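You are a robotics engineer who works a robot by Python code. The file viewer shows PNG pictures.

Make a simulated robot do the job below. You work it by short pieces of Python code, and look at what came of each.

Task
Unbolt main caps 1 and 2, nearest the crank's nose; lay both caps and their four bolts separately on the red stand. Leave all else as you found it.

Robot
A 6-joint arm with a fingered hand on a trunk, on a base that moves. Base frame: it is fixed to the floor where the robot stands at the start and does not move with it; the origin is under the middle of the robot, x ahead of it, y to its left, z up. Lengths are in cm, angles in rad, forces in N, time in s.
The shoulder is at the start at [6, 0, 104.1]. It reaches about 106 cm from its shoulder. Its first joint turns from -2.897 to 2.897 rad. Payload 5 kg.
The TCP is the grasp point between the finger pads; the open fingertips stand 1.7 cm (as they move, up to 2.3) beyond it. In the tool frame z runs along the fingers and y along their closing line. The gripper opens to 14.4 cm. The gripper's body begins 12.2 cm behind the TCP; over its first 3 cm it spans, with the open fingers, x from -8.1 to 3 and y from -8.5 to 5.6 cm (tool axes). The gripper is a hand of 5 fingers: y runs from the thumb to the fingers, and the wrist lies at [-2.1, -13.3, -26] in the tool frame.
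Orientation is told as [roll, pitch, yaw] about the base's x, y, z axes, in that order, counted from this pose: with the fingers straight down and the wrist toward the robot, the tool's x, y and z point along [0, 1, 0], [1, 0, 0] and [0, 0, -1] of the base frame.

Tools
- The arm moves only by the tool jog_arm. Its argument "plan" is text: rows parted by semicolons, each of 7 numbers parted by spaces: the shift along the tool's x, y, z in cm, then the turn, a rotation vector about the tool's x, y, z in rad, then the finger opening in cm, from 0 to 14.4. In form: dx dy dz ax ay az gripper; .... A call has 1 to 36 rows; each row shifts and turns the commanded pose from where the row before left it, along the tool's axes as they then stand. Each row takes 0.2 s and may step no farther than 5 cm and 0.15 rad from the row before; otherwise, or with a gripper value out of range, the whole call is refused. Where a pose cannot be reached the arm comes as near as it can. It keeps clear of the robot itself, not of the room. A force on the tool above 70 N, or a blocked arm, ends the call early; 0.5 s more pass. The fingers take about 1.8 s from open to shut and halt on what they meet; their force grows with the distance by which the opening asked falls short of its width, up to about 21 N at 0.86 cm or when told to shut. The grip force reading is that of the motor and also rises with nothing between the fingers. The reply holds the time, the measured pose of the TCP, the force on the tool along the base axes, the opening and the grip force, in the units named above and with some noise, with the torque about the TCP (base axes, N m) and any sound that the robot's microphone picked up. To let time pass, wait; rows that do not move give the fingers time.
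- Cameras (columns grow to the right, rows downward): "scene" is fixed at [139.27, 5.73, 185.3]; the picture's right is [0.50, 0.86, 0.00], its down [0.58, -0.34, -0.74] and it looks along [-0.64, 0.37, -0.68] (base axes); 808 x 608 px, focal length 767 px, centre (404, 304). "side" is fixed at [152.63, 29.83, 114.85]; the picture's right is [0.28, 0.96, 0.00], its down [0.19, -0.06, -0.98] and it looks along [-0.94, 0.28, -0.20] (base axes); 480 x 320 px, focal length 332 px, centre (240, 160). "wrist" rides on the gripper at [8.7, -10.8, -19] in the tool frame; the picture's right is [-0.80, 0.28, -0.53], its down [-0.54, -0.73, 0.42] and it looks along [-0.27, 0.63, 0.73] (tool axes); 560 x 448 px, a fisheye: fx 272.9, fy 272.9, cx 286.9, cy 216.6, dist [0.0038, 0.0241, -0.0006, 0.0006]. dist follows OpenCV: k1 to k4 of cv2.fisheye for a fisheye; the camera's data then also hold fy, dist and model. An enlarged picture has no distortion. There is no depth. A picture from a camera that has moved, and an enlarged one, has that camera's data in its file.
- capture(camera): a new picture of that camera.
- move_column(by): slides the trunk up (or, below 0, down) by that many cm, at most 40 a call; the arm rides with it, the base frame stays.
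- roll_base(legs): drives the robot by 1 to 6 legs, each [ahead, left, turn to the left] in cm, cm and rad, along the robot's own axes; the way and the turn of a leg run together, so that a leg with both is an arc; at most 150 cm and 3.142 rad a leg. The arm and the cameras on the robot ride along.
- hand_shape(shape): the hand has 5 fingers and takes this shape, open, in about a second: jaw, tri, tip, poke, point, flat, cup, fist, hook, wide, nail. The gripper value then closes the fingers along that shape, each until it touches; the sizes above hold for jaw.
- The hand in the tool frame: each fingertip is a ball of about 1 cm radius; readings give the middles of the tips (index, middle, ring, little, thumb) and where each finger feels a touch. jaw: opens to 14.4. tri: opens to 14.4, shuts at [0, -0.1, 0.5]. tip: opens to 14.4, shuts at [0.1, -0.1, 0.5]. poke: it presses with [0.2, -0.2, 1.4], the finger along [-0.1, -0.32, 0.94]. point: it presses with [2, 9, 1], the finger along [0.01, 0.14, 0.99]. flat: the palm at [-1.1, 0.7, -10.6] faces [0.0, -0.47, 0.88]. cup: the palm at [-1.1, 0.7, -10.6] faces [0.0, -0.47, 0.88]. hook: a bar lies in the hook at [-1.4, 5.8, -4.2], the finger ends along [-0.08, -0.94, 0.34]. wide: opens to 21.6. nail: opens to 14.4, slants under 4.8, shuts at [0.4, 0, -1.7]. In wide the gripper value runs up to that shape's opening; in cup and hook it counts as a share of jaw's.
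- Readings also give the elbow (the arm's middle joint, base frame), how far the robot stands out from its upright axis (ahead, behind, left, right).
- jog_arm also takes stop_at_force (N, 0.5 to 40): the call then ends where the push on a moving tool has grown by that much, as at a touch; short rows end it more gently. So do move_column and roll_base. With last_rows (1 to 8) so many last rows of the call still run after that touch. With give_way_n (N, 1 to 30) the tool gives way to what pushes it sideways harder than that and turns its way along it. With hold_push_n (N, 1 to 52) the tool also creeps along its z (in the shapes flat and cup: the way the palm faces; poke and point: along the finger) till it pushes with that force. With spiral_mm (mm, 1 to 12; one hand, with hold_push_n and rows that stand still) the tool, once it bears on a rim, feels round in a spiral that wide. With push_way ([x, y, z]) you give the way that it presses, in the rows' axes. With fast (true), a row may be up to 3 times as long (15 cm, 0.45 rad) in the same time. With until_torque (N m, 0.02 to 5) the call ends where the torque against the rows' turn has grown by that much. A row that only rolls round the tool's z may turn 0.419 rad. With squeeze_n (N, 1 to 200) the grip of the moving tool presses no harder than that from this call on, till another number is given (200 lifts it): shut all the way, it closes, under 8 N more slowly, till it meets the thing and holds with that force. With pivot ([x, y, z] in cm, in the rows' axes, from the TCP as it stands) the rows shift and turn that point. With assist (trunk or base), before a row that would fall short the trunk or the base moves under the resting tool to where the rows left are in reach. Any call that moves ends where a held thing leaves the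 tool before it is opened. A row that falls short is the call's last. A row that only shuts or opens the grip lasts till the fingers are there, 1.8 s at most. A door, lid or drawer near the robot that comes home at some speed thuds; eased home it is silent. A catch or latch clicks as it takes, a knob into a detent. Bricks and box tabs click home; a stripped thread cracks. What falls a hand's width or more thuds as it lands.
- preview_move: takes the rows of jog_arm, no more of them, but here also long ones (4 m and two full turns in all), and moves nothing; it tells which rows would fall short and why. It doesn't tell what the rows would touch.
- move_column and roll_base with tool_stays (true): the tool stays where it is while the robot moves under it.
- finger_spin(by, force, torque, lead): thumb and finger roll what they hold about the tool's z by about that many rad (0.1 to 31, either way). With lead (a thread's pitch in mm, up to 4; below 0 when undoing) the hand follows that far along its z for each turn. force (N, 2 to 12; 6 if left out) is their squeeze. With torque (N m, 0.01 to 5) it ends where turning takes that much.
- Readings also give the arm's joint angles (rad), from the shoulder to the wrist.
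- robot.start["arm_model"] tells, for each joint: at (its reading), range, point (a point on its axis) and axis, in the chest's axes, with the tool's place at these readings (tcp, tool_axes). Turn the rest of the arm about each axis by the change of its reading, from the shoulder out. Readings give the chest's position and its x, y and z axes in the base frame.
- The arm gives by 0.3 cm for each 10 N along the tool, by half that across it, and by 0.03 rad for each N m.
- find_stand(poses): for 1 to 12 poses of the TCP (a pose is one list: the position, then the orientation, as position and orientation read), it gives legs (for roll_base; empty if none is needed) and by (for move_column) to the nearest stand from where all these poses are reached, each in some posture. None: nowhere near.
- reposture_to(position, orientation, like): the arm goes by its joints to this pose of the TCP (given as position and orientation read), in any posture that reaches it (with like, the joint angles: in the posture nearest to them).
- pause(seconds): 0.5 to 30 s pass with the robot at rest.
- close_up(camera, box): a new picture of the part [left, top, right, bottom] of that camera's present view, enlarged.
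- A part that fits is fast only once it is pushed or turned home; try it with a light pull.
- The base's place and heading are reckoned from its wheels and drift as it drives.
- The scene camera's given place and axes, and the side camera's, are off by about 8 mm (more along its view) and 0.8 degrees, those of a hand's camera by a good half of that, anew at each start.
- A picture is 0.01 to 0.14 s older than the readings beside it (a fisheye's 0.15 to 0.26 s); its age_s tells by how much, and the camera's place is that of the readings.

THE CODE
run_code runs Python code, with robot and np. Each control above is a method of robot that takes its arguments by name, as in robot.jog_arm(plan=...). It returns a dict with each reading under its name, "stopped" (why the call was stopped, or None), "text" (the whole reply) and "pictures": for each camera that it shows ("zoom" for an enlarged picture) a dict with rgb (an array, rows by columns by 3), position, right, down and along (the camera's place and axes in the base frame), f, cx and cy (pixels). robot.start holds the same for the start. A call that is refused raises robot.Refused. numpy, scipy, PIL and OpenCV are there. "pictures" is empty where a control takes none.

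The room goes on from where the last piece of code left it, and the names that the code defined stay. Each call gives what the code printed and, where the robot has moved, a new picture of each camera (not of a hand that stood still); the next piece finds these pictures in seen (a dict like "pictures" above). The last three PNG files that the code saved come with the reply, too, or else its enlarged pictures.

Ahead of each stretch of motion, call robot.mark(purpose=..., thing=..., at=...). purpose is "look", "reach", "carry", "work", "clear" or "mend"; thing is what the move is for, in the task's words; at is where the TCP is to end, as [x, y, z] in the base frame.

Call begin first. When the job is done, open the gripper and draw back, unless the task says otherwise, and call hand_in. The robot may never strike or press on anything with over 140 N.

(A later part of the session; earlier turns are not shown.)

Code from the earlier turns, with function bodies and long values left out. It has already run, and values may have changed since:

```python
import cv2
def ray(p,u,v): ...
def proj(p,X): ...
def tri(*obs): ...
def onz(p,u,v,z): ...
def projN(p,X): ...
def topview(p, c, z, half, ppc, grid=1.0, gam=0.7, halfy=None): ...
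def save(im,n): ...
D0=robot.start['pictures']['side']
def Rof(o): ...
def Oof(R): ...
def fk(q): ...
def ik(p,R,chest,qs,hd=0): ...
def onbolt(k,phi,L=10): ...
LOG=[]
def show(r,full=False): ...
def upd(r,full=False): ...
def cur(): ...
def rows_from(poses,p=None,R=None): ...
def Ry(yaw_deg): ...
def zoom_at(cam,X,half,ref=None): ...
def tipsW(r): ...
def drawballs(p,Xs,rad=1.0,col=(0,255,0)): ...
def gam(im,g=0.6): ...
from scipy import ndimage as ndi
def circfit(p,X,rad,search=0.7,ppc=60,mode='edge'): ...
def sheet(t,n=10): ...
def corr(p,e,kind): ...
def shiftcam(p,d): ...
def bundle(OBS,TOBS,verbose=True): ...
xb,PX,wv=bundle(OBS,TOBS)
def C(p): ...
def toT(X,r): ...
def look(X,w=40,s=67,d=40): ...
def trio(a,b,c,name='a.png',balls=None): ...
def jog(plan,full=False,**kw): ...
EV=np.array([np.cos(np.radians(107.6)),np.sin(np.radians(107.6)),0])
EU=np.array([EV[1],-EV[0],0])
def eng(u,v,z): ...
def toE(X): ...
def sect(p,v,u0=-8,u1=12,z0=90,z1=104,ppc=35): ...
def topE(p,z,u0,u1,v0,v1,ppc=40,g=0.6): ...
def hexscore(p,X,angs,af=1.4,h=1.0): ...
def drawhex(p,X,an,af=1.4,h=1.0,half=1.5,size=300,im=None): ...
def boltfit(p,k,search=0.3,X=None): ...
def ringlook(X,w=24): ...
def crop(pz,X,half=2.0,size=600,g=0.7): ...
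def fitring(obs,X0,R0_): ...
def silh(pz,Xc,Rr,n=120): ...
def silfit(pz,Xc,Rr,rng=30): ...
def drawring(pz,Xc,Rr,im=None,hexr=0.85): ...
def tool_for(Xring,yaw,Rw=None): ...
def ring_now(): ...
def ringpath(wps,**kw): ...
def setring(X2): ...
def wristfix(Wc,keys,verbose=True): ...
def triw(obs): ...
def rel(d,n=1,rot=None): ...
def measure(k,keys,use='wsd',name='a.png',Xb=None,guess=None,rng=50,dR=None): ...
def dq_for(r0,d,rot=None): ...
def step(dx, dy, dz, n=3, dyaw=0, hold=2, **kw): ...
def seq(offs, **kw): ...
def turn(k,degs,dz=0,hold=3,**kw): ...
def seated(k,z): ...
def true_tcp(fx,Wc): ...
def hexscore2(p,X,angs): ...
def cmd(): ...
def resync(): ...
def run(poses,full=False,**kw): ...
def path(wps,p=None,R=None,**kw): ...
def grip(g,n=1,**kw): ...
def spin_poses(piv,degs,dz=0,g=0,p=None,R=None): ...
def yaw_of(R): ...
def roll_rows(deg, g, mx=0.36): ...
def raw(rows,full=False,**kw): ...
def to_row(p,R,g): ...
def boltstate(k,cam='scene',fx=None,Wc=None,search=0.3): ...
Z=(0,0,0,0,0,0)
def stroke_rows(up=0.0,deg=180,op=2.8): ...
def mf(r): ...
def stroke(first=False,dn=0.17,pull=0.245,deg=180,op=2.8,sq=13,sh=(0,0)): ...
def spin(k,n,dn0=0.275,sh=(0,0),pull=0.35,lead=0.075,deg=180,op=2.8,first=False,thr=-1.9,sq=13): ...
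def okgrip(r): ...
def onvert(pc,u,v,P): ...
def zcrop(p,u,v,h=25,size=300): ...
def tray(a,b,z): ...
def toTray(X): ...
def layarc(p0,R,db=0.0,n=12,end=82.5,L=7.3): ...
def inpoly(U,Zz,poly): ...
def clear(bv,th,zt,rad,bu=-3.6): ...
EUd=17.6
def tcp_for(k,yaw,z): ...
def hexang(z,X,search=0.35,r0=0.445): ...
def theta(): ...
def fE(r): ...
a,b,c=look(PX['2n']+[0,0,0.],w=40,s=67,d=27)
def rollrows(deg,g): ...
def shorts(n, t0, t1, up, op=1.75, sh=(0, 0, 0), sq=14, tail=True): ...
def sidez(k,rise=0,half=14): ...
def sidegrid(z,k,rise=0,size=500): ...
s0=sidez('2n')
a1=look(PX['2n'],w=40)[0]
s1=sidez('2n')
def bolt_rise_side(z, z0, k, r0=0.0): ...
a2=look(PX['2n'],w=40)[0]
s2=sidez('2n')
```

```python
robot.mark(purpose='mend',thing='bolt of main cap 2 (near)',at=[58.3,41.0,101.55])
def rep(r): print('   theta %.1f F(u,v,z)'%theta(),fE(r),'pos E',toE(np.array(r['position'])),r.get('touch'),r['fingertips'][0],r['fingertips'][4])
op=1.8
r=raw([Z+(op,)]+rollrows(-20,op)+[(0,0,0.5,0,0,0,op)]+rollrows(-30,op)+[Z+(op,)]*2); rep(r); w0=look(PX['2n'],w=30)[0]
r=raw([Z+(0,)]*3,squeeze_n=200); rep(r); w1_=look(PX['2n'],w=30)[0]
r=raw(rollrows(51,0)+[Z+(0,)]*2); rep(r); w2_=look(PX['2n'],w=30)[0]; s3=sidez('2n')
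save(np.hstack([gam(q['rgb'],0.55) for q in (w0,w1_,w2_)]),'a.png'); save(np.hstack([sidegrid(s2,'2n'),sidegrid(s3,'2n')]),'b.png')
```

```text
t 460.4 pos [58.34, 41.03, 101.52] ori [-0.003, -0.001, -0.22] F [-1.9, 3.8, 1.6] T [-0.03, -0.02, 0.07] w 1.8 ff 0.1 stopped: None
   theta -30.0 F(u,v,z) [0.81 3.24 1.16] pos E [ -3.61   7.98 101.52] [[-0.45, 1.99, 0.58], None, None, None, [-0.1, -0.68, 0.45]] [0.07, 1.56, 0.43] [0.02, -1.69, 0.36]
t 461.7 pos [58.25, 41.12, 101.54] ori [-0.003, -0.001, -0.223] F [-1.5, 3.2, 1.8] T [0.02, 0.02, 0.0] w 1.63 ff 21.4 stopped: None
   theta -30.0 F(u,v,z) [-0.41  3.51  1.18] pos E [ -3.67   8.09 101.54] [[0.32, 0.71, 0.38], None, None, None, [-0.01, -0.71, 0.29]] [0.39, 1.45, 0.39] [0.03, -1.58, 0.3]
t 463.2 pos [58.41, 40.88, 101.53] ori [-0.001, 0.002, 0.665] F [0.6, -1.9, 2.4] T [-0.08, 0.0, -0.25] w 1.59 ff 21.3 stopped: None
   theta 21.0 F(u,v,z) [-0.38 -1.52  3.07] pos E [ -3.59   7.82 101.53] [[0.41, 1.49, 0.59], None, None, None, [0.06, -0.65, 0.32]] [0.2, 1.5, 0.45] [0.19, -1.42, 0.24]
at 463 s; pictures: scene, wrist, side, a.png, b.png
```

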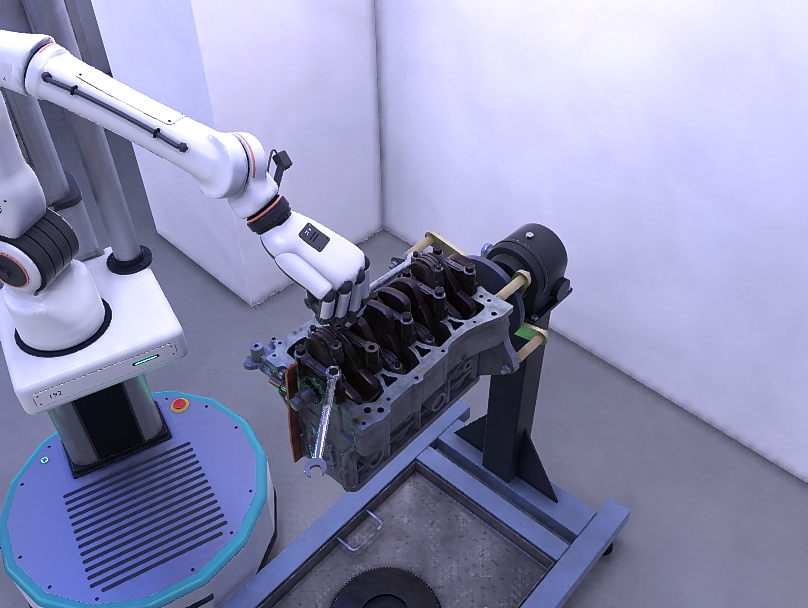

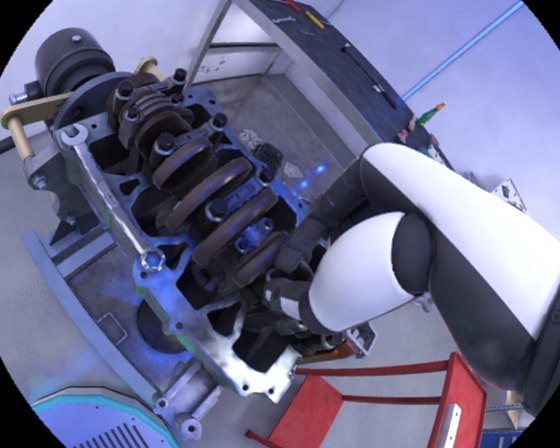

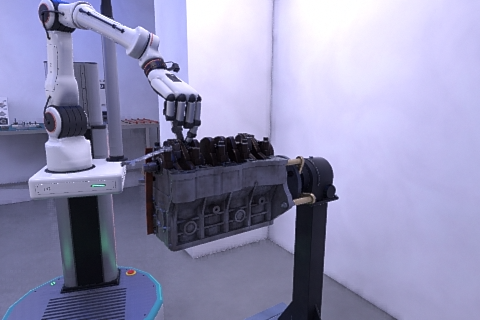

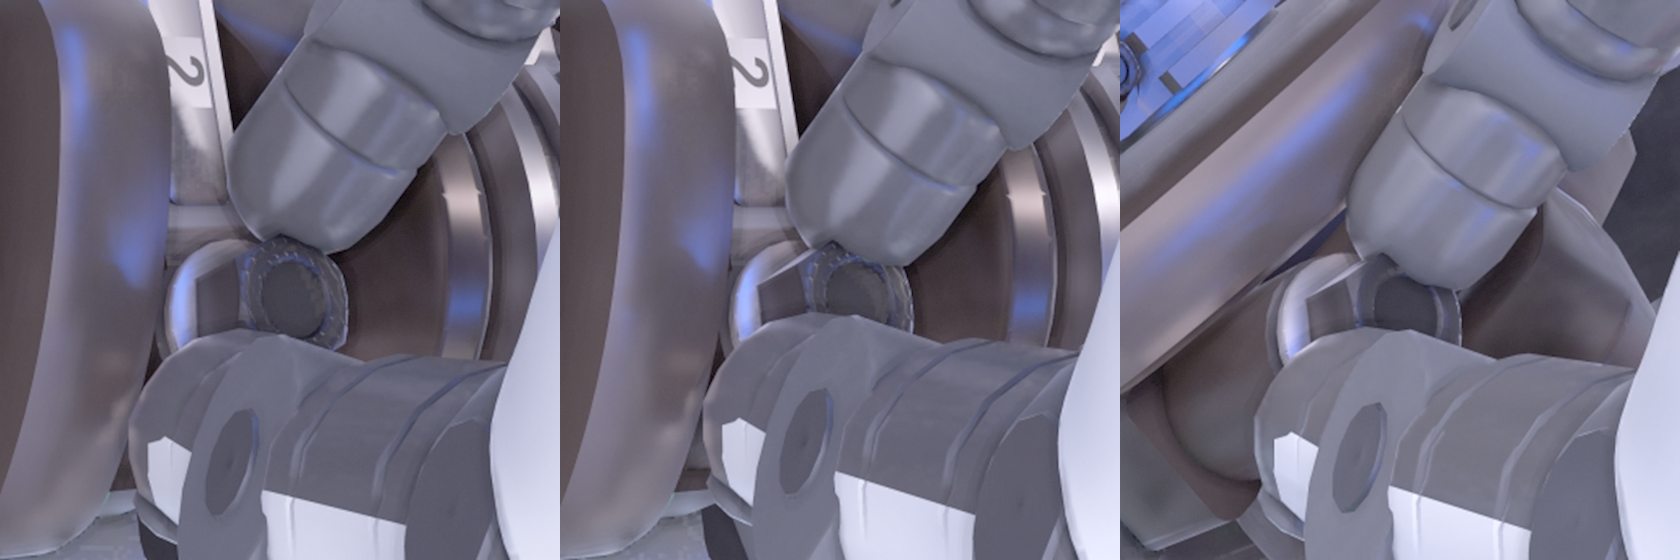

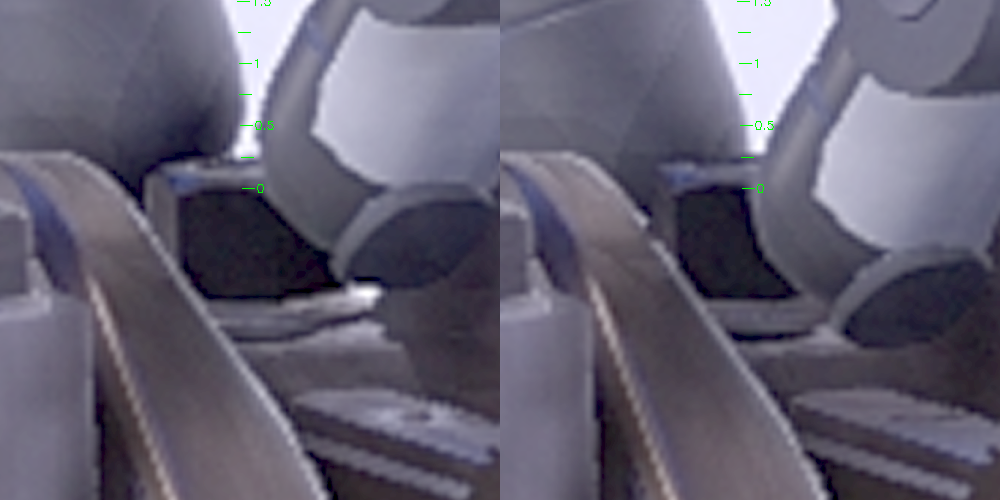

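```python
for r_ in LOG[-32:]:
    f=np.array(r_['fingertips']); print('%.0f w %.2f ff %4.1f d %.2f'%(r_['clock'],r_['grip_width'],r_['finger_force'],f[0,1]-f[4,1]),f[0],f[4],f[1],f[2])
print(LOG[-1]['text'])
```

```text
305 w 0.81 ff 13.1 d 2.84 [0.09 1.41 0.56] [-0.1  -1.43  0.35] [-1.21 -0.27 -8.31] [-3.55 -0.71 -9.38]
306 w 0.80 ff 12.7 d 2.84 [0.09 1.41 0.56] [-0.1  -1.43  0.35] [-1.21 -0.27 -8.31] [-3.6  -0.6  -9.31]
315 w 0.66 ff 12.9 d 3.01 [0.21 1.33 0.66] [ 0.01 -1.68  0.4 ] [-1.23 -0.31 -8.45] [-3.6  -0.6  -9.31]
325 w 1.17 ff 12.8 d 2.87 [0.1  1.45 0.43] [ 0.15 -1.42  0.33] [-1.21 -0.28 -8.23] [-3.58 -0.66 -9.18]
334 w 0.66 ff 12.8 d 3.00 [0.21 1.37 0.57] [ 0.05 -1.63  0.48] [-1.24 -0.29 -8.46] [-3.61 -0.74 -9.26]
344 w 0.91 ff 13.2 d 2.88 [0.1  1.34 0.56] [ 0.02 -1.54  0.37] [-1.28 -0.43 -8.31] [-3.61 -0.74 -9.26]
353 w 0.49 ff 13.2 d 2.93 [0.16 1.27 0.69] [-0.09 -1.66  0.39] [-1.28 -0.43 -8.31] [-3.61 -0.74 -9.26]
363 w 0.93 ff 13.0 d 2.94 [0.16 1.38 0.65] [ 0.07 -1.56  0.39] [-1.11 -0.34 -8.28] [-3.63 -0.5  -9.29]
366 w 0.91 ff 12.9 d 2.83 [0.16 1.27 0.64] [ 0.07 -1.56  0.39] [-1.11 -0.34 -8.28] [-3.63 -0.5  -9.29]
372 w 0.91 ff 13.2 d 3.02 [0.27 1.34 0.62] [ 0.22 -1.68  0.38] [-1.11 -0.34 -8.28] [-3.63 -0.5  -9.29]
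376 w 0.90 ff 13.0 d 3.02 [0.27 1.34 0.62] [ 0.22 -1.68  0.38] [-1.11 -0.34 -8.28] [-3.63 -0.5  -9.29]
377 w 0.90 ff 13.1 d 3.02 [0.27 1.34 0.62] [ 0.22 -1.68  0.38] [-1.11 -0.34 -8.28] [-3.63 -0.5  -9.29]
381 w 0.78 ff 13.0 d 2.27 [0.16 0.88 0.59] [ 0.25 -1.39  0.37] [-1.11 -0.34 -8.28] [-3.63 -0.5  -9.29]
383 w 0.78 ff 13.2 d 2.25 [0.16 0.88 0.59] [ 0.04 -1.37  0.41] [-1.11 -0.34 -8.28] [-3.63 -0.5  -9.29]
386 w 2.64 ff  0.0 d 4.94 [-0.01  2.4   0.56] [ 0.02 -2.54  0.42] [-1.16 -0.5  -6.68] [-3.58 -1.01 -7.82]
392 w 1.97 ff  0.0 d 4.09 [0.04 1.93 0.58] [ 0.   -2.16  0.43] [-1.16 -0.5  -6.68] [-3.51 -1.01 -7.78]
392 w 1.96 ff  0.0 d 4.09 [0.04 1.93 0.58] [ 0.   -2.16  0.43] [-1.16 -0.5  -6.68] [-3.51 -1.01 -7.78]
394 w 2.18 ff  0.0 d 3.94 [0.05 1.78 0.59] [ 0.   -2.16  0.43] [-1.16 -0.5  -6.68] [-3.51 -1.01 -7.78]
395 w 1.00 ff 21.7 d 2.94 [0.22 1.46 0.59] [ 0.05 -1.48  0.37] [-1.16 -0.52 -7.81] [-3.49 -0.88 -8.9 ]
397 w 0.91 ff 20.6 d 2.75 [0.27 1.36 0.55] [-0.19 -1.39  0.32] [-1.23 -0.32 -8.44] [-3.53 -0.63 -9.3 ]
398 w 1.07 ff 14.4 d 2.88 [0.15 1.38 0.55] [ 0.03 -1.5   0.27] [-1.23 -0.32 -8.44] [-3.53 -0.63 -9.3 ]
398 w 1.02 ff 14.0 d 2.96 [0.15 1.38 0.55] [ 0.05 -1.58  0.44] [-1.23 -0.32 -8.44] [-3.53 -0.63 -9.3 ]
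399 w 1.03 ff 14.1 d 2.86 [0.15 1.38 0.55] [ 0.16 -1.48  0.38] [-1.23 -0.32 -8.44] [-3.53 -0.63 -9.3 ]
408 w 1.45 ff 14.4 d 2.78 [0.23 1.44 0.39] [ 0.15 -1.34  0.42] [-1.14 -0.3  -8.26] [-3.59 -0.7  -9.19]
420 w 1.28 ff 13.6 d 2.95 [0.1  1.55 0.56] [ 0.07 -1.4   0.26] [-1.23 -0.39 -8.33] [-3.59 -0.7  -9.19]
429 w 1.38 ff 14.0 d 2.81 [0.1  1.45 0.44] [ 0.28 -1.36  0.26] [-1.23 -0.39 -8.33] [-3.52 -0.7  -9.27]
438 w 1.57 ff 13.8 d 3.00 [0.26 1.43 0.4 ] [ 0.21 -1.57  0.34] [-1.18 -0.37 -8.39] [-3.46 -0.6  -9.31]
447 w 1.04 ff  5.3 d 2.92 [0.22 1.38 0.44] [ 0.16 -1.54  0.34] [-1.15 -0.49 -7.49] [-3.6  -0.91 -8.56]
458 w 1.32 ff  4.8 d 3.09 [0.11 1.54 0.52] [ 0.01 -1.55  0.39] [-1.18 -0.47 -7.67] [-3.48 -0.88 -8.61]
460 w 1.80 ff  0.1 d 3.25 [0.07 1.56 0.43] [ 0.02 -1.69  0.36] [-1.21 -0.57 -7.71] [-3.48 -0.88 -8.61]
462 w 1.63 ff 21.4 d 3.03 [0.39 1.45 0.39] [ 0.03 -1.58  0.3 ] [-1.21 -0.37 -8.17] [-3.47 -0.76 -9.27]
463 w 1.59 ff 21.3 d 2.92 [0.2  1.5  0.45] [ 0.19 -1.42  0.24] [-1.13 -0.3  -8.29] [-3.72 -0.53 -9.29]
clock: 463.2
position: [58.41, 40.88, 101.53]
orientation: [-0.001, 0.002, 0.665]
contact_force: [0.6, -1.9, 2.4]
mean force: [0.1, -1.56, 3.07]
wrist_torque: [-0.08, 0.0, -0.25]
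grip_width: 1.59
finger_force: 21.3
shape: tip
fingertips: [[0.2, 1.5, 0.45], [-1.13, -0.3, -8.29], [-3.72, -0.53, -9.29], [-5.16, -0.68, -9.99], [0.19, -1.42, 0.24]]
touch: [[0.41, 1.49, 0.59], -, -, -, [0.06, -0.65, 0.32]]
joint angles: [-0.744, -0.065, 0.0, 2.026, -0.255, 0.625, -0.016]
elbow: [20.39, 4.24, 139.66]
joints allow a turn about the tool's z of: [2.618, 0.0]
trunk travel left (down, up): [-45.0, 14.0]
robot x, y, heading: [12.87, 3.33, 0.002]
stands out: [53.4, 31.9, 43.6, 31.9]
chest position: [13.0, 3.12, 104.07]
chest axes: [[1.0, 0.0007, -0.0003], [-0.0007, 1.0, -0.0009], [0.0003, 0.0009, 1.0]]
at 463 s; pictures: none, as the robot has not moved
```

```python
def back_rows(deg,op=2.5,op_end=2.0):
    rr=rollrows(-deg,op); rr[-1]=rr[-1][:6]+(op_end,); return rr
r=raw([Z+(2.3,),(0,0,-0.12,0,0,0,2.5)]+back_rows(50)+[Z+(2.0,)]*2); rep(r); print(r['fingertips'][1]); w0=look(PX['2n'],w=30)[0]
r=raw([Z+(0,)]+rollrows(47,0)+[Z+(0,)]*2); rep(r); w2_=look(PX['2n'],w=30)[0]; s4=sidez('2n')
save(np.hstack([gam(q['rgb'],0.55) for q in (w0,w2_)]),'a.png'); save(np.hstack([sidegrid(s3,'2n'),sidegrid(s4,'2n')]),'b.png')
```

```text
t 465.9 pos [58.45, 41.15, 101.72] ori [-0.002, -0.004, -0.2] F [-1.1, 4.7, 1.8] T [0.02, -0.04, 0.11] w 1.95 ff 0.0 stopped: None
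   theta -29.0 F(u,v,z) [0.37 4.04 2.21] pos E [ -3.47   8.06 101.72] [[-0.55, 2.48, 0.98], None, None, None, None] [0.06, 1.86, 0.48] [-0.05, -2.15, 0.4]
[-1.35, -0.52, -6.66]
t 468.0 pos [58.36, 41.15, 101.59] ori [0.001, 0.006, 0.613] F [1.9, -0.1, 0.3] T [0.0, -0.02, -0.11] w 1.17 ff 20.9 stopped: None
   theta 18.0 F(u,v,z) [ 2.15 -0.1   1.18] pos E [ -3.55   8.09 101.59] [[0.41, 1.1, 0.59], None, None, None, [-0.07, -0.66, 0.44]] [0.23, 1.29, 0.52] [0.07, -1.49, 0.4]
at 468 s; pictures: scene, wrist, side, a.png, b.png
```

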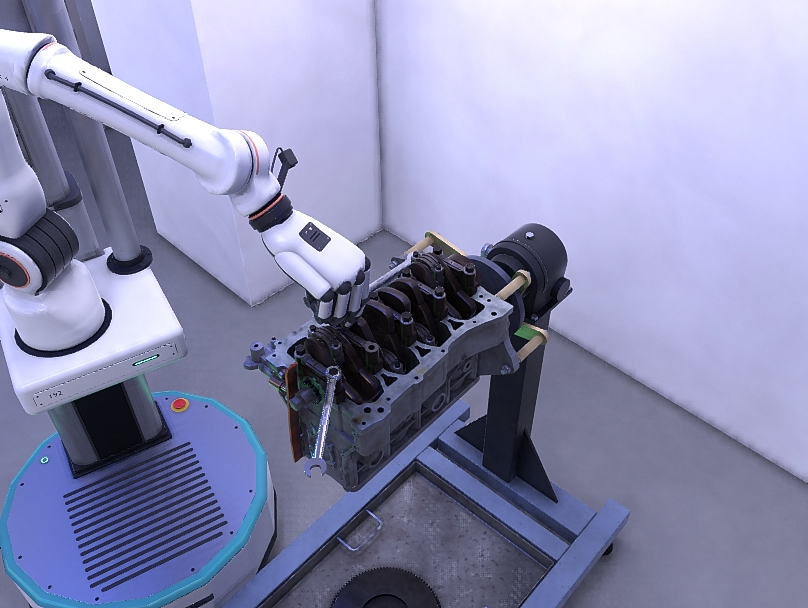

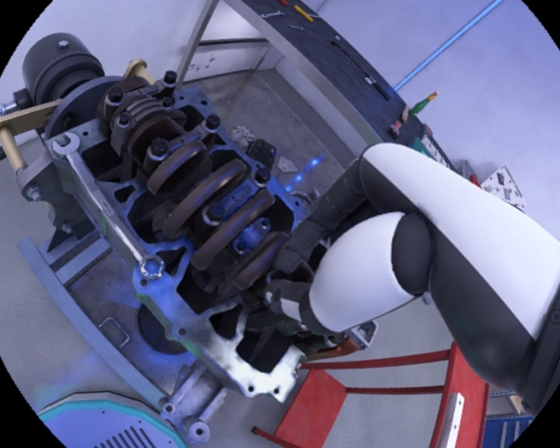

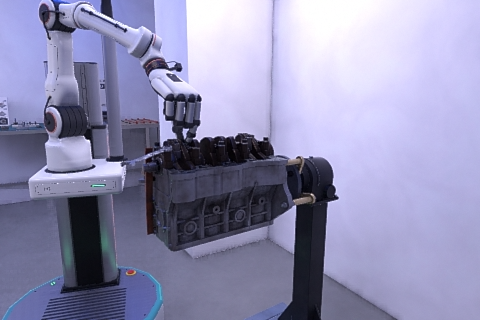

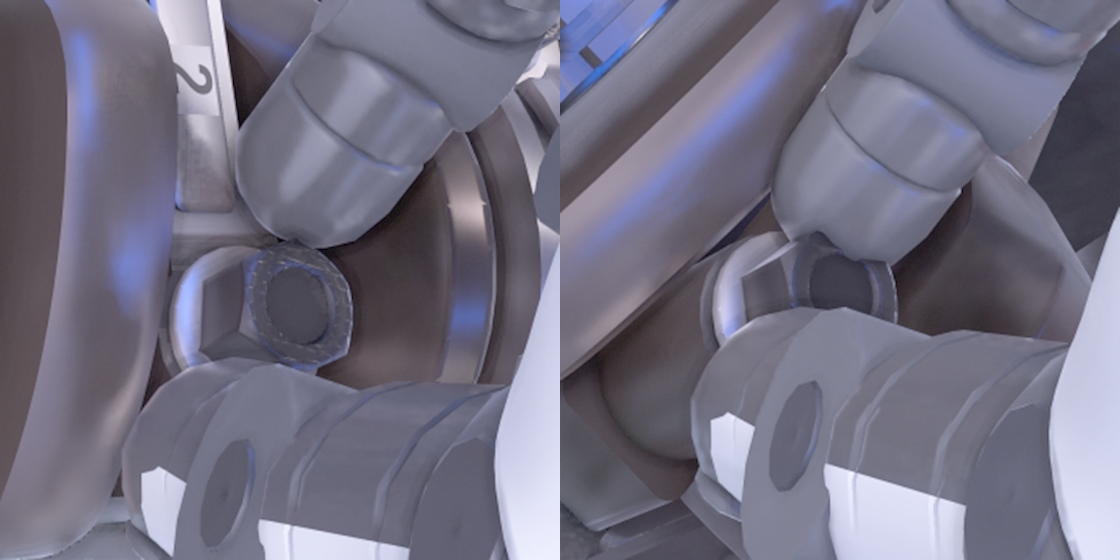

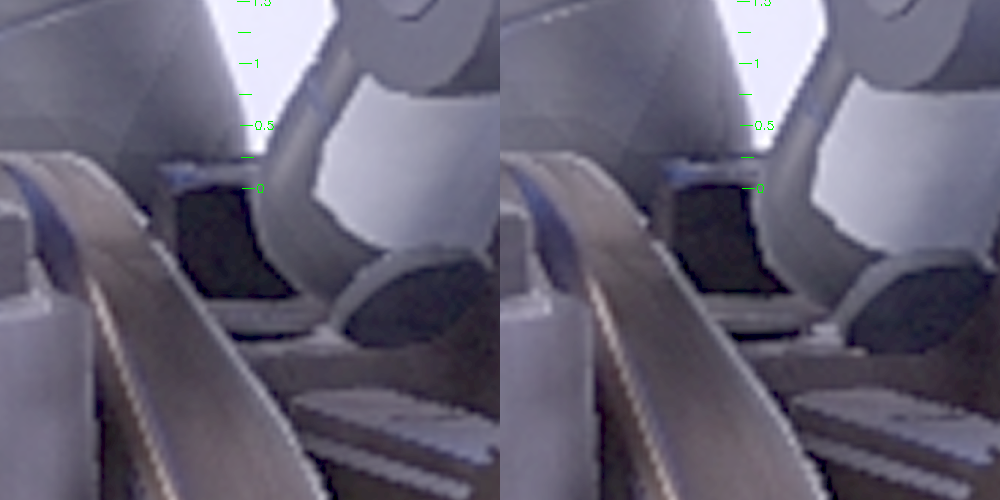

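```python
def flange_rise(k,guess,z=None,off=(-0.45,-0.25),cal=0.0):
    z=z or C(zoom_at('side',PX[k]+[0,0,guess-0.5],40,D0))
    rt=np.array(z['right']).copy(); rt[2]=0; rt/=np.linalg.norm(rt)
    hs=np.arange(guess-1.0-0.3,guess-1.0+0.3,0.005); g=gam(z['rgb'],0.5).astype(float).mean(2); pr=0
    for o in np.linspace(*off,6):
        P=PX[k]+o*rt+hs[:,None]*np.array([0,0,1.]); u,v=projN(z,P); pr=pr+ndi.map_coordinates(g,[v,u],order=3)
    d=-ndi.gaussian_filter1d(pr,6,order=1); return hs[d.argmax()]+1.0+cal
for nm,q,gs in (('s0',s0,0),('s1',s1,0.12),('s2',s2,0.12),('s3',s3,0.15),('s4',s4,0.17)): print(nm,round(flange_rise('2n',gs,q),3))
def shorts(k,n,t0,t1,dz=0.0,sh=(0,0),op=2.5,sq=200):
    rows=[]; t=theta()
    for i in range(n):
        rows+=[Z+(op-0.2,)]
        d=np.array([0,0,dz])+sh[0]*EU+sh[1]*EV if i==0 else np.zeros(3)
        if np.linalg.norm(d)>1e-4: rows+=[(*(Ry(t+EUd).T@d),0,0,0,op)]
        rows+=back_rows(t-t0,op)+[Z+(0,)]+rollrows(t1-t0,0); t=t1
    if len(rows)<=34: rows+=[Z+(0,)]*2
    r=raw(rows,squeeze_n=sq); print('   theta %.1f F(u,v,z)'%theta(),fE(r),'cmd z %.2f'%cmd()[0][2],r.get('touch'),len(rows)); return r
robot.mark(purpose='work',thing='bolt of main cap 2 (near)',at=[58.3,41.0,102.5])
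RZ=flange_rise('2n',0.17,s4)
for i in range(3):
    r=shorts('2n',3,-29,18,dz=0.075); new=flange_rise('2n',RZ+0.06); print('   rise %.3f (+%.3f)'%(new,new-RZ)); dr=new-RZ; RZ=new
    if r['stopped'] or np.linalg.norm(mf(r))>9 or dr<0.04: break
s5=sidez('2n',RZ); save(np.hstack([sidegrid(s4,'2n'),sidegrid(s5,'2n'),cv2.resize(gam(look(PX['2n']+[0,0,RZ],w=30)[0]['rgb'],0.55),(500,500))]),'a.png')
```

```text
s0 -0.04
s1 0.085
s2 0.095
s3 0.105
s4 0.135
t 478.1 pos [58.37, 40.91, 101.73] ori [0.0, 0.007, 0.617] F [0.6, -2.5, 0.9] T [0.0, -0.06, -0.1] w 1.61 ff 20.5 stopped: None
   theta 18.0 F(u,v,z) [-0.76 -1.6   0.77] cmd z 101.78 [[0.25, 0.95, 0.45], None, None, None, [-0.13, -0.73, 0.39]] 27
   rise 0.205 (+0.070)
t 487.1 pos [58.38, 40.93, 101.78] ori [-0.002, 0.0, 0.615] F [-1.8, -1.1, 1.0] T [0.01, -0.04, -0.06] w 1.61 ff 21.5 stopped: None
   theta 18.0 F(u,v,z) [-1.53 -0.07  1.31] cmd z 101.85 [[0.31, 1.0, 0.56], None, None, None, [-0.11, -0.67, 0.44]] 27
   rise 0.275 (+0.070)
t 497.1 pos [58.52, 41.05, 101.91] ori [-0.001, 0.003, 0.617] F [3.4, 1.0, 1.8] T [0.09, -0.1, -0.05] w 1.01 ff 20.9 stopped: None
   theta 18.0 F(u,v,z) [2.33 0.44 1.28] cmd z 101.93 [[0.25, 0.8, 0.61], None, None, None, [-0.11, -0.8, 0.29]] 27
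   rise 0.355 (+0.080)
at 497 s; pictures: scene, wrist, side, a.png
```

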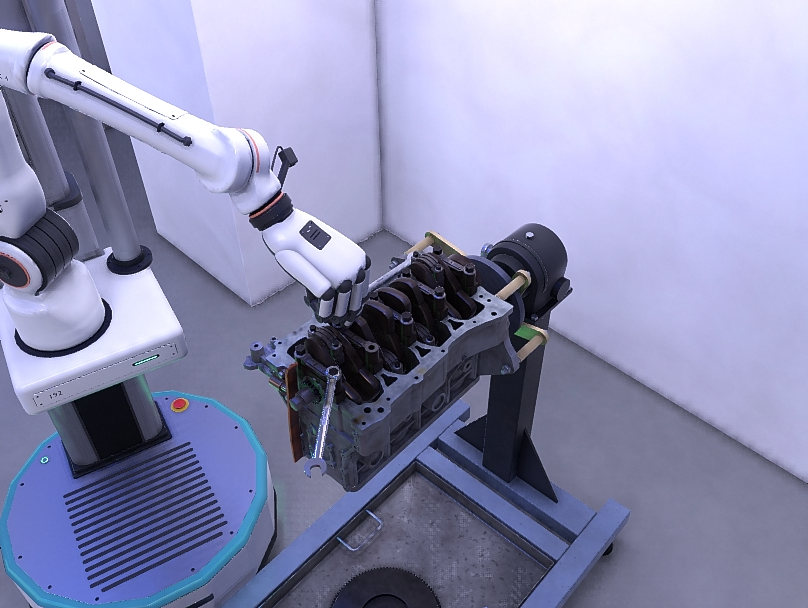

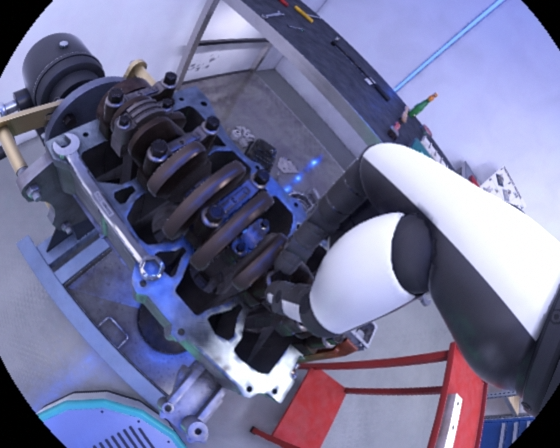

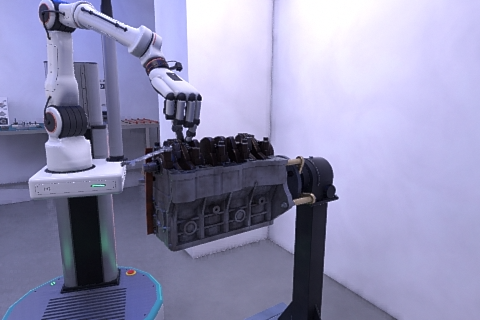

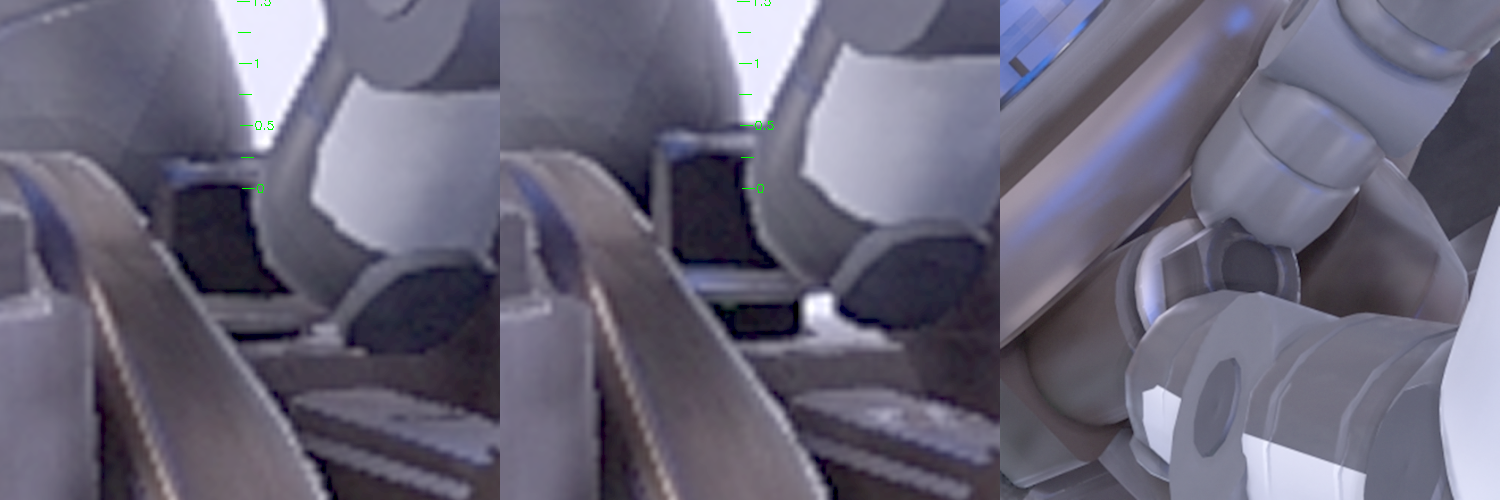

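```python
def go(k,ncalls,rng,cal=0.06,stop=1.70,grip_h=0.39):
    global RZ
    for i in range(ncalls):
        t0,t1=rng(RZ+cal)
        dz=PX[k][2]+RZ+cal+0.075+grip_h-cmd()[0][2]
        r=shorts(k,3,t0,t1,dz=float(np.clip(dz,0.0,0.12))); new=flange_rise(k,RZ+0.07); dr=new-RZ; RZ=new; print('   rise %.3f (+%.3f)'%(new+cal,dr))
        if r['stopped'] or np.linalg.norm(mf(r))>9 or not 0.04<dr<0.11 or RZ+cal>stop: break
    return r
rng2=lambda h:(np.interp(h,[0.4,1.0,1.3],[-29,-35,-40]),np.interp(h,[0.6,1.2],[18,20]))
r=go('2n',9,rng2)
s5=sidez('2n',RZ); save(np.hstack([sidegrid(s5,'2n',RZ),cv2.resize(gam(look(PX['2n']+[0,0,RZ],w=30)[0]['rgb'],0.55),(500,500))]),'a.png')
```

```text
t 506.4 pos [58.34, 40.85, 102.0] ori [-0.007, 0.004, 0.62] F [-1.7, 1.5, 1.0] T [0.05, -0.02, -0.01] w 1.65 ff 20.8 stopped: None
   theta 18.0 F(u,v,z) [-0.22  2.17  0.23] cmd z 102.00 [[0.16, 0.79, 0.41], None, None, None, [-0.03, -0.57, 0.41]] 27
   rise 0.485 (+0.070)
t 515.9 pos [58.4, 41.02, 101.92] ori [-0.002, 0.005, 0.615] F [0.5, -2.2, 0.9] T [0.02, 0.0, -0.02] w 1.18 ff 9.7 stopped: None
   theta 18.0 F(u,v,z) [-0.44 -0.78  0.72] cmd z 102.07 [[0.36, 0.99, 0.66], None, None, None, [0.01, -0.67, 0.45]] 27
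   rise 0.565 (+0.080)
t 526.4 pos [58.39, 40.92, 102.13] ori [-0.004, 0.003, 0.618] F [-0.3, -1.3, 2.1] T [-0.05, -0.01, -0.05] w 1.64 ff 20.9 stopped: None
   theta 18.0 F(u,v,z) [-0.83  0.64  1.98] cmd z 102.15 [[0.2, 0.67, 0.44], None, None, None, [-0.1, -0.63, 0.41]] 27
   rise 0.640 (+0.075)
t 536.7 pos [58.43, 40.89, 102.12] ori [-0.006, 0.002, 0.617] F [-1.5, 0.4, 2.0] T [0.03, 0.0, 0.01] w 1.73 ff 20.8 stopped: None
   theta 18.1 F(u,v,z) [-1.24  1.14  1.85] cmd z 102.23 [[0.17, 0.64, 0.39], None, None, None, [-0.02, -0.66, 0.29]] 27
   rise 0.720 (+0.080)
t 545.9 pos [58.38, 40.92, 102.37] ori [-0.005, 0.0, 0.626] F [-2.6, -1.4, 2.7] T [0.02, -0.02, -0.04] w 1.66 ff 21.0 stopped: None
   theta 18.4 F(u,v,z) [-2.84  0.89  2.23] cmd z 102.31 [[0.18, 0.71, 0.43], None, None, None, [-0.03, -0.58, 0.26]] 27
   rise 0.790 (+0.070)
t 556.5 pos [58.39, 40.94, 102.33] ori [-0.005, -0.002, 0.628] F [-0.3, -1.5, 0.1] T [0.01, -0.01, 0.01] w 1.27 ff 9.7 stopped: None
   theta 18.6 F(u,v,z) [-1.88 -0.36  0.21] cmd z 102.38 [[0.09, 0.76, 0.44], None, None, None, [-0.08, -0.56, 0.34]] 27
   rise 0.865 (+0.075)
t 566.9 pos [58.34, 41.0, 102.46] ori [-0.003, 0.005, 0.632] F [0.2, -1.1, 1.6] T [0.0, 0.01, -0.01] w 1.7 ff 21.1 stopped: None
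   theta 18.9 F(u,v,z) [-0.89  1.83  1.9 ] cmd z 102.45 [[0.19, 0.64, 0.38], None, None, None, [0.01, -0.69, 0.38]] 27
   rise 0.945 (+0.080)
t 576.4 pos [58.33, 40.99, 102.54] ori [-0.004, 0.002, 0.642] F [-3.1, -0.3, 1.4] T [0.02, 0.05, 0.0] w 1.6 ff 21.0 stopped: None
   theta 19.1 F(u,v,z) [-3.64  0.99  2.12] cmd z 102.53 [[0.04, 0.7, 0.36], None, None, None, [-0.03, -0.7, 0.41]] 27
   rise 1.015 (+0.070)
t 587.5 pos [58.5, 40.96, 102.52] ori [-0.002, 0.002, 0.644] F [0.6, -0.4, 0.6] T [-0.01, -0.02, 0.02] w 1.05 ff 8.9 stopped: None
   theta 19.4 F(u,v,z) [1.41 0.49 0.16] cmd z 102.60 [[0.19, 0.63, 0.66], None, None, None, [-0.02, -0.72, 0.37]] 27
   rise 1.095 (+0.080)
at 587 s; pictures: scene, wrist, side, a.png
```

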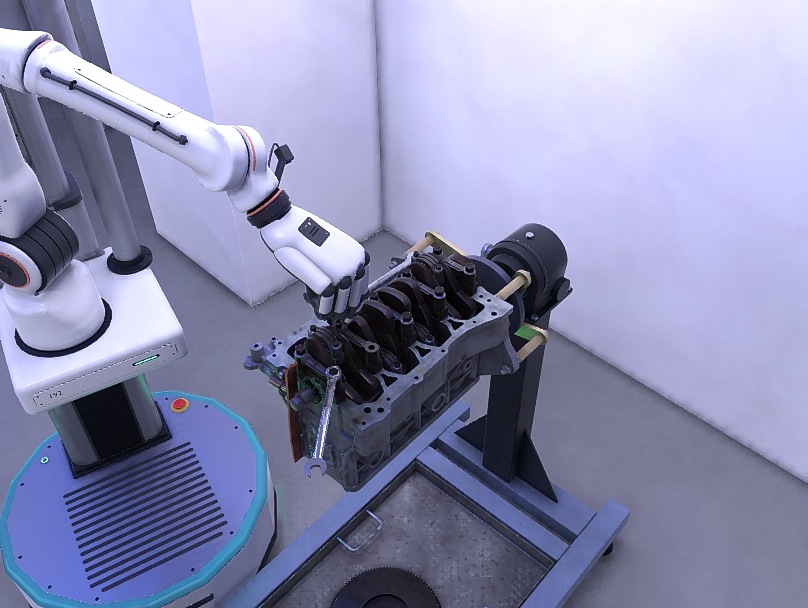

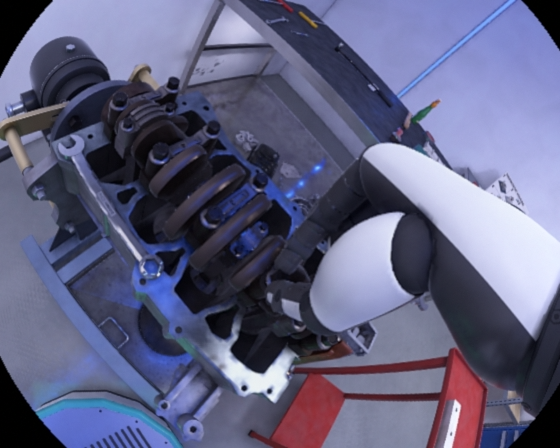

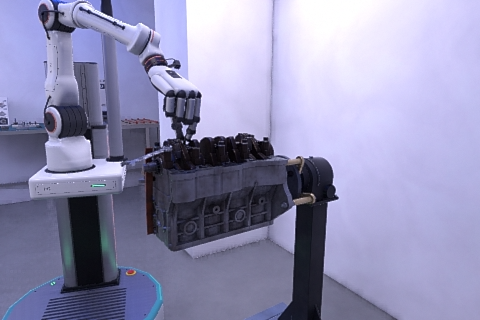

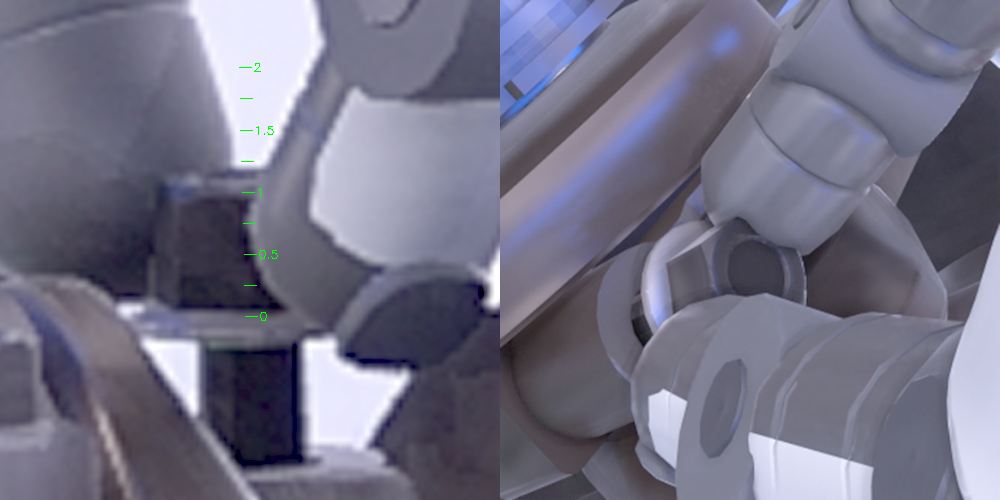

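```python
r=go('2n',9,rng2,stop=1.72)
s5=sidez('2n',RZ); save(np.hstack([sidegrid(s5,'2n',RZ),cv2.resize(gam(look(PX['2n']+[0,0,RZ],w=30)[0]['rgb'],0.55),(500,500))]),'a.png')
```

```text
t 598.2 pos [58.28, 40.94, 102.74] ori [-0.002, 0.006, 0.649] F [0.3, 1.4, 2.1] T [0.01, -0.01, 0.0] w 1.95 ff 20.8 stopped: None
   theta 19.6 F(u,v,z) [0.18 2.39 2.49] cmd z 102.68 [[0.24, 0.59, 0.36], None, None, None, [0.11, -0.78, 0.43]] 33
   rise 1.165 (+0.070)
t 608.7 pos [58.31, 40.92, 102.76] ori [-0.002, 0.0, 0.654] F [-1.2, 3.1, 1.5] T [0.02, 0.01, -0.01] w 1.48 ff 20.7 stopped: None
   theta 19.9 F(u,v,z) [0.33 2.59 0.47] cmd z 102.75 [[0.2, 0.69, 0.45], None, None, None, [0.11, -0.72, 0.32]] 33
   rise 1.245 (+0.080)
t 620.4 pos [58.33, 40.95, 102.79] ori [-0.004, 0.001, 0.653] F [0.6, -1.5, 0.2] T [0.01, -0.03, 0.0] w 0.79 ff 20.4 stopped: None
   theta 20.0 F(u,v,z) [ 0.48 -1.85 -0.09] cmd z 102.83 [[0.33, 0.75, 0.6], None, None, None, [0.12, -0.72, 0.36]] 33
   rise 1.300 (+0.055)
t 632.2 pos [58.4, 41.01, 103.02] ori [-0.002, 0.001, 0.653] F [2.4, 1.3, 2.0] T [0.04, -0.01, 0.01] w 1.82 ff 21.1 stopped: None
   theta 20.0 F(u,v,z) [1.56 0.89 1.57] cmd z 102.89 [[0.04, 0.7, 0.41], None, None, None, [0.13, -0.68, 0.43]] 33
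   rise 1.395 (+0.095)
t 642.5 pos [58.36, 41.0, 102.92] ori [0.001, 0.0, 0.649] F [-0.2, 2.2, 0.7] T [0.02, -0.01, 0.01] w 1.76 ff 21.2 stopped: None
   theta 20.0 F(u,v,z) [0.22 2.05 0.83] cmd z 102.98 [[0.12, 0.68, 0.45], None, None, None, [0.11, -0.75, 0.36]] 33
   rise 1.475 (+0.080)
t 652.8 pos [58.38, 40.95, 102.9] ori [-0.004, 0.002, 0.657] F [-1.0, -1.6, 0.2] T [0.0, -0.01, 0.02] w 1.82 ff 20.9 stopped: None
   theta 20.0 F(u,v,z) [-3.28 -0.2   1.15] cmd z 103.06 [[0.09, 0.74, 0.36], None, None, None, [0.1, -0.58, 0.34]] 33
   rise 1.540 (+0.065)
t 655.4 pos [58.39, 41.03, 103.07] ori [0.01, -0.004, -0.345] F [0.5, 0.7, 0.3] T [-0.02, 0.02, 0.0] w 2.14 ff 0.0 stopped: stopped in row 6: the held thing left the tool; the commanded pose is now the measured one
   theta -37.4 F(u,v,z) [0.69 0.52 0.3 ] cmd z 103.07 None 33
   rise 1.700 (+0.160)
at 655 s; pictures: scene, wrist, side, a.png
```

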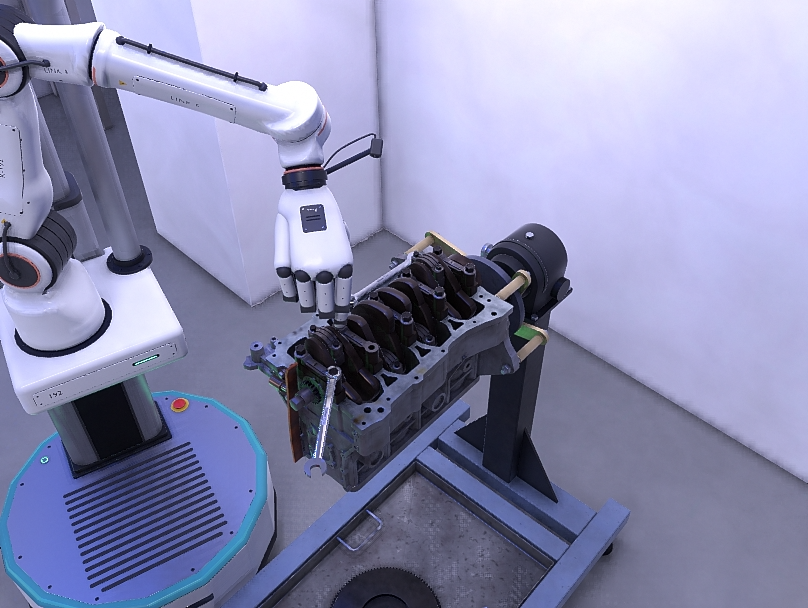

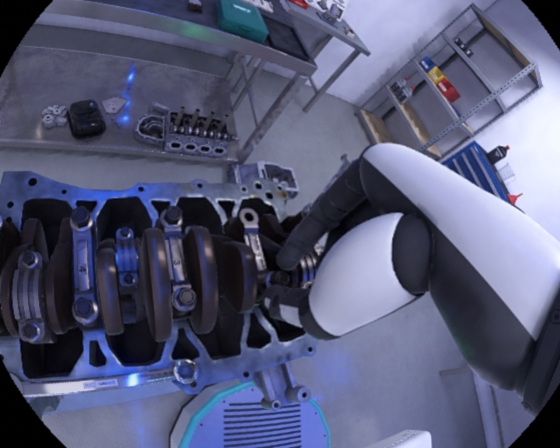

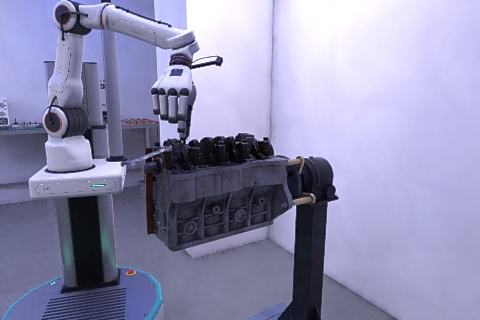

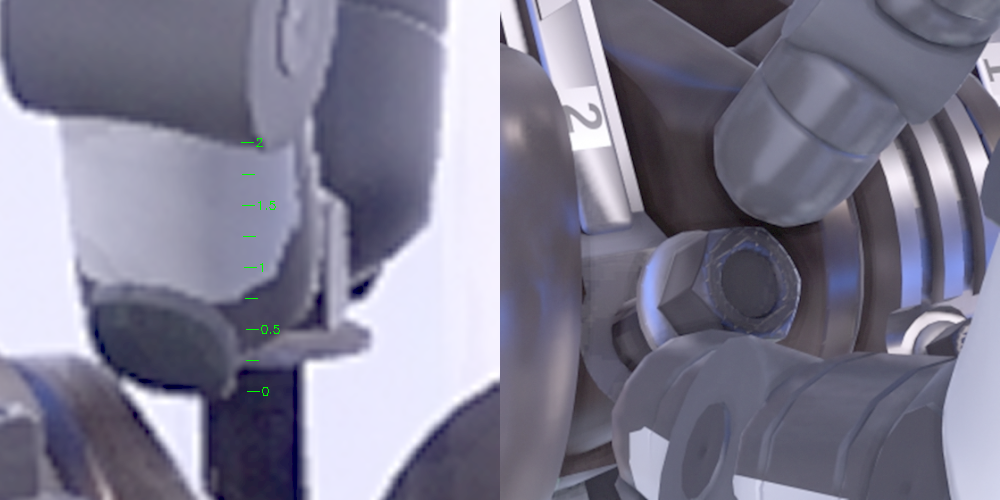

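```python
RZ=1.48
w_=look(PX['2n']+[0,0,1.55],w=30)[0]
an,Y,im=hexang(w_,PX['2n']+[0,0,1.55]); print(an,Y,'flats at',(an+30-EUd)%60-60,'theta',theta(),cmd()); save(im,'a.png')
```

```text
47.0 [ 58.18  40.98 102.67] flats at -0.6000000000000014 theta -37.3670439320134 (array([ 58.39,  41.03, 103.07]), array([[ 0.34,  0.94,  0.01],
       [ 0.94, -0.34,  0.01],
       [ 0.01,  0.  , -1.  ]]))
at 655 s; pictures: a.png
```

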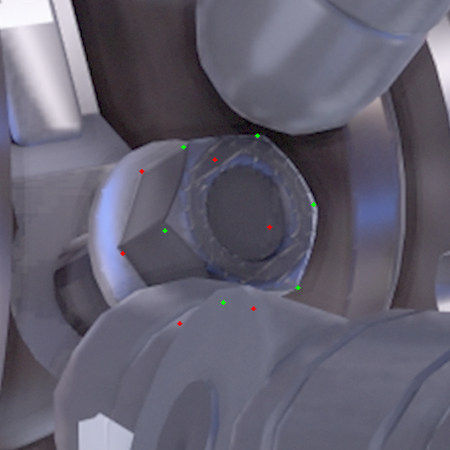

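```python
p,R=cmd()
r=run([(p+[-0.02,-0.02,0.0],Ry(EUd-44),2.6),(p+[-0.04,-0.04,0.0],Ry(EUd-51),2.6),(p+[-0.04,-0.04,0.0],Ry(EUd-57),2.6)])
r=raw([Z+(0,)]+rollrows(77,0)+[Z+(0,)]*2,squeeze_n=15); rep(r)
RZ=flange_rise('2n',1.52); print(RZ+0.06)
def longs(k,t0,t1,dz,pull=0.0,op=2.9,sq=15,sh=(0,0)):
    t=theta(); d=np.array([0,0,dz])+sh[0]*EU+sh[1]*EV
    rows=[Z+(op,),(*(Ry(t+EUd).T@d),0,0,0,op)]+roll_rows(t0-t,op)+[Z+(0,)]+roll_rows(t1-t0,0)
    if pull: rows+=[(0,0,-pull,0,0,0,0)]
    r=raw(rows+[Z+(0,)]*2,squeeze_n=sq); rep(r); return r
for i in range(3):
    r=longs('2n',-100,20,PX['2n'][2]+RZ+0.06+0.33-cmd()[0][2]); new=flange_rise('2n',RZ+0.05); dr=new-RZ; RZ=new; print('   rise %.3f (+%.3f)'%(RZ+0.06,dr))
    if r['stopped'] or np.linalg.norm(mf(r))>9 or not 0.025<dr<0.08: break
s5=sidez('2n',RZ); save(np.hstack([sidegrid(s5,'2n',RZ),cv2.resize(gam(look(PX['2n']+[0,0,RZ],w=30)[0]['rgb'],0.55),(500,500))]),'a.png')
```

```text
t 656.5 pos [58.32, 41.03, 103.28] ori [0.003, 0.0, -0.684] F [-0.8, 1.2, 4.0] T [-0.03, -0.02, 0.06] w 2.57 ff 0.1 stopped: None
t 659.4 pos [58.45, 40.89, 102.97] ori [0.0, -0.005, 0.658] F [2.3, -1.8, -0.7] T [0.01, -0.06, -0.02] w 1.05 ff 15.0 stopped: None
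   theta 20.0 F(u,v,z) [ 2.14 -0.87 -0.27] pos E [ -3.55   7.81 102.97] [[0.21, 0.6, 0.6], None, None, None, [0.06, -0.73, 0.34]] [0.22, 1.45, 0.59] [-0.06, -1.47, 0.41]
1.5700000000000003
t 665.8 pos [58.18, 40.95, 103.03] ori [0.001, 0.001, 0.656] F [-2.6, -0.6, -0.5] T [-0.02, -0.02, 0.02] w 1.57 ff 14.9 stopped: None
   theta 20.0 F(u,v,z) [-3.14  0.76 -0.04] pos E [ -3.79   7.95 103.03] [[0.17, 0.9, 0.41], None, None, None, [-0.05, -0.49, 0.41]] [0.04, 1.54, 0.41] [-0.01, -1.42, 0.39]
   rise 1.620 (+0.050)
t 672.0 pos [58.41, 40.96, 103.14] ori [-0.005, -0.003, 0.659] F [-0.1, 1.6, 3.3] T [0.01, -0.07, -0.01] w 1.62 ff 15.0 stopped: None
   theta 20.0 F(u,v,z) [-0.01  1.72  1.72] pos E [ -3.56   7.89 103.14] [[0.12, 0.63, 0.46], None, None, None, [0.0, -0.77, 0.41]] [0.14, 1.41, 0.4] [0.01, -1.53, 0.29]
   rise 1.670 (+0.050)
t 678.1 pos [58.4, 40.95, 103.17] ori [0.001, 0.002, 0.658] F [-1.0, -1.9, 1.8] T [0.0, -0.05, 0.01] w 0.76 ff 15.3 stopped: None
   theta 20.0 F(u,v,z) [-0.26 -0.11  2.29] pos E [ -3.58   7.89 103.17] [[0.11, 0.77, 0.59], None, None, None, [-0.01, -0.67, 0.34]] [0.13, 1.37, 0.68] [-0.01, -1.47, 0.36]
   rise 1.720 (+0.050)
at 678 s; pictures: scene, wrist, side, a.png
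```

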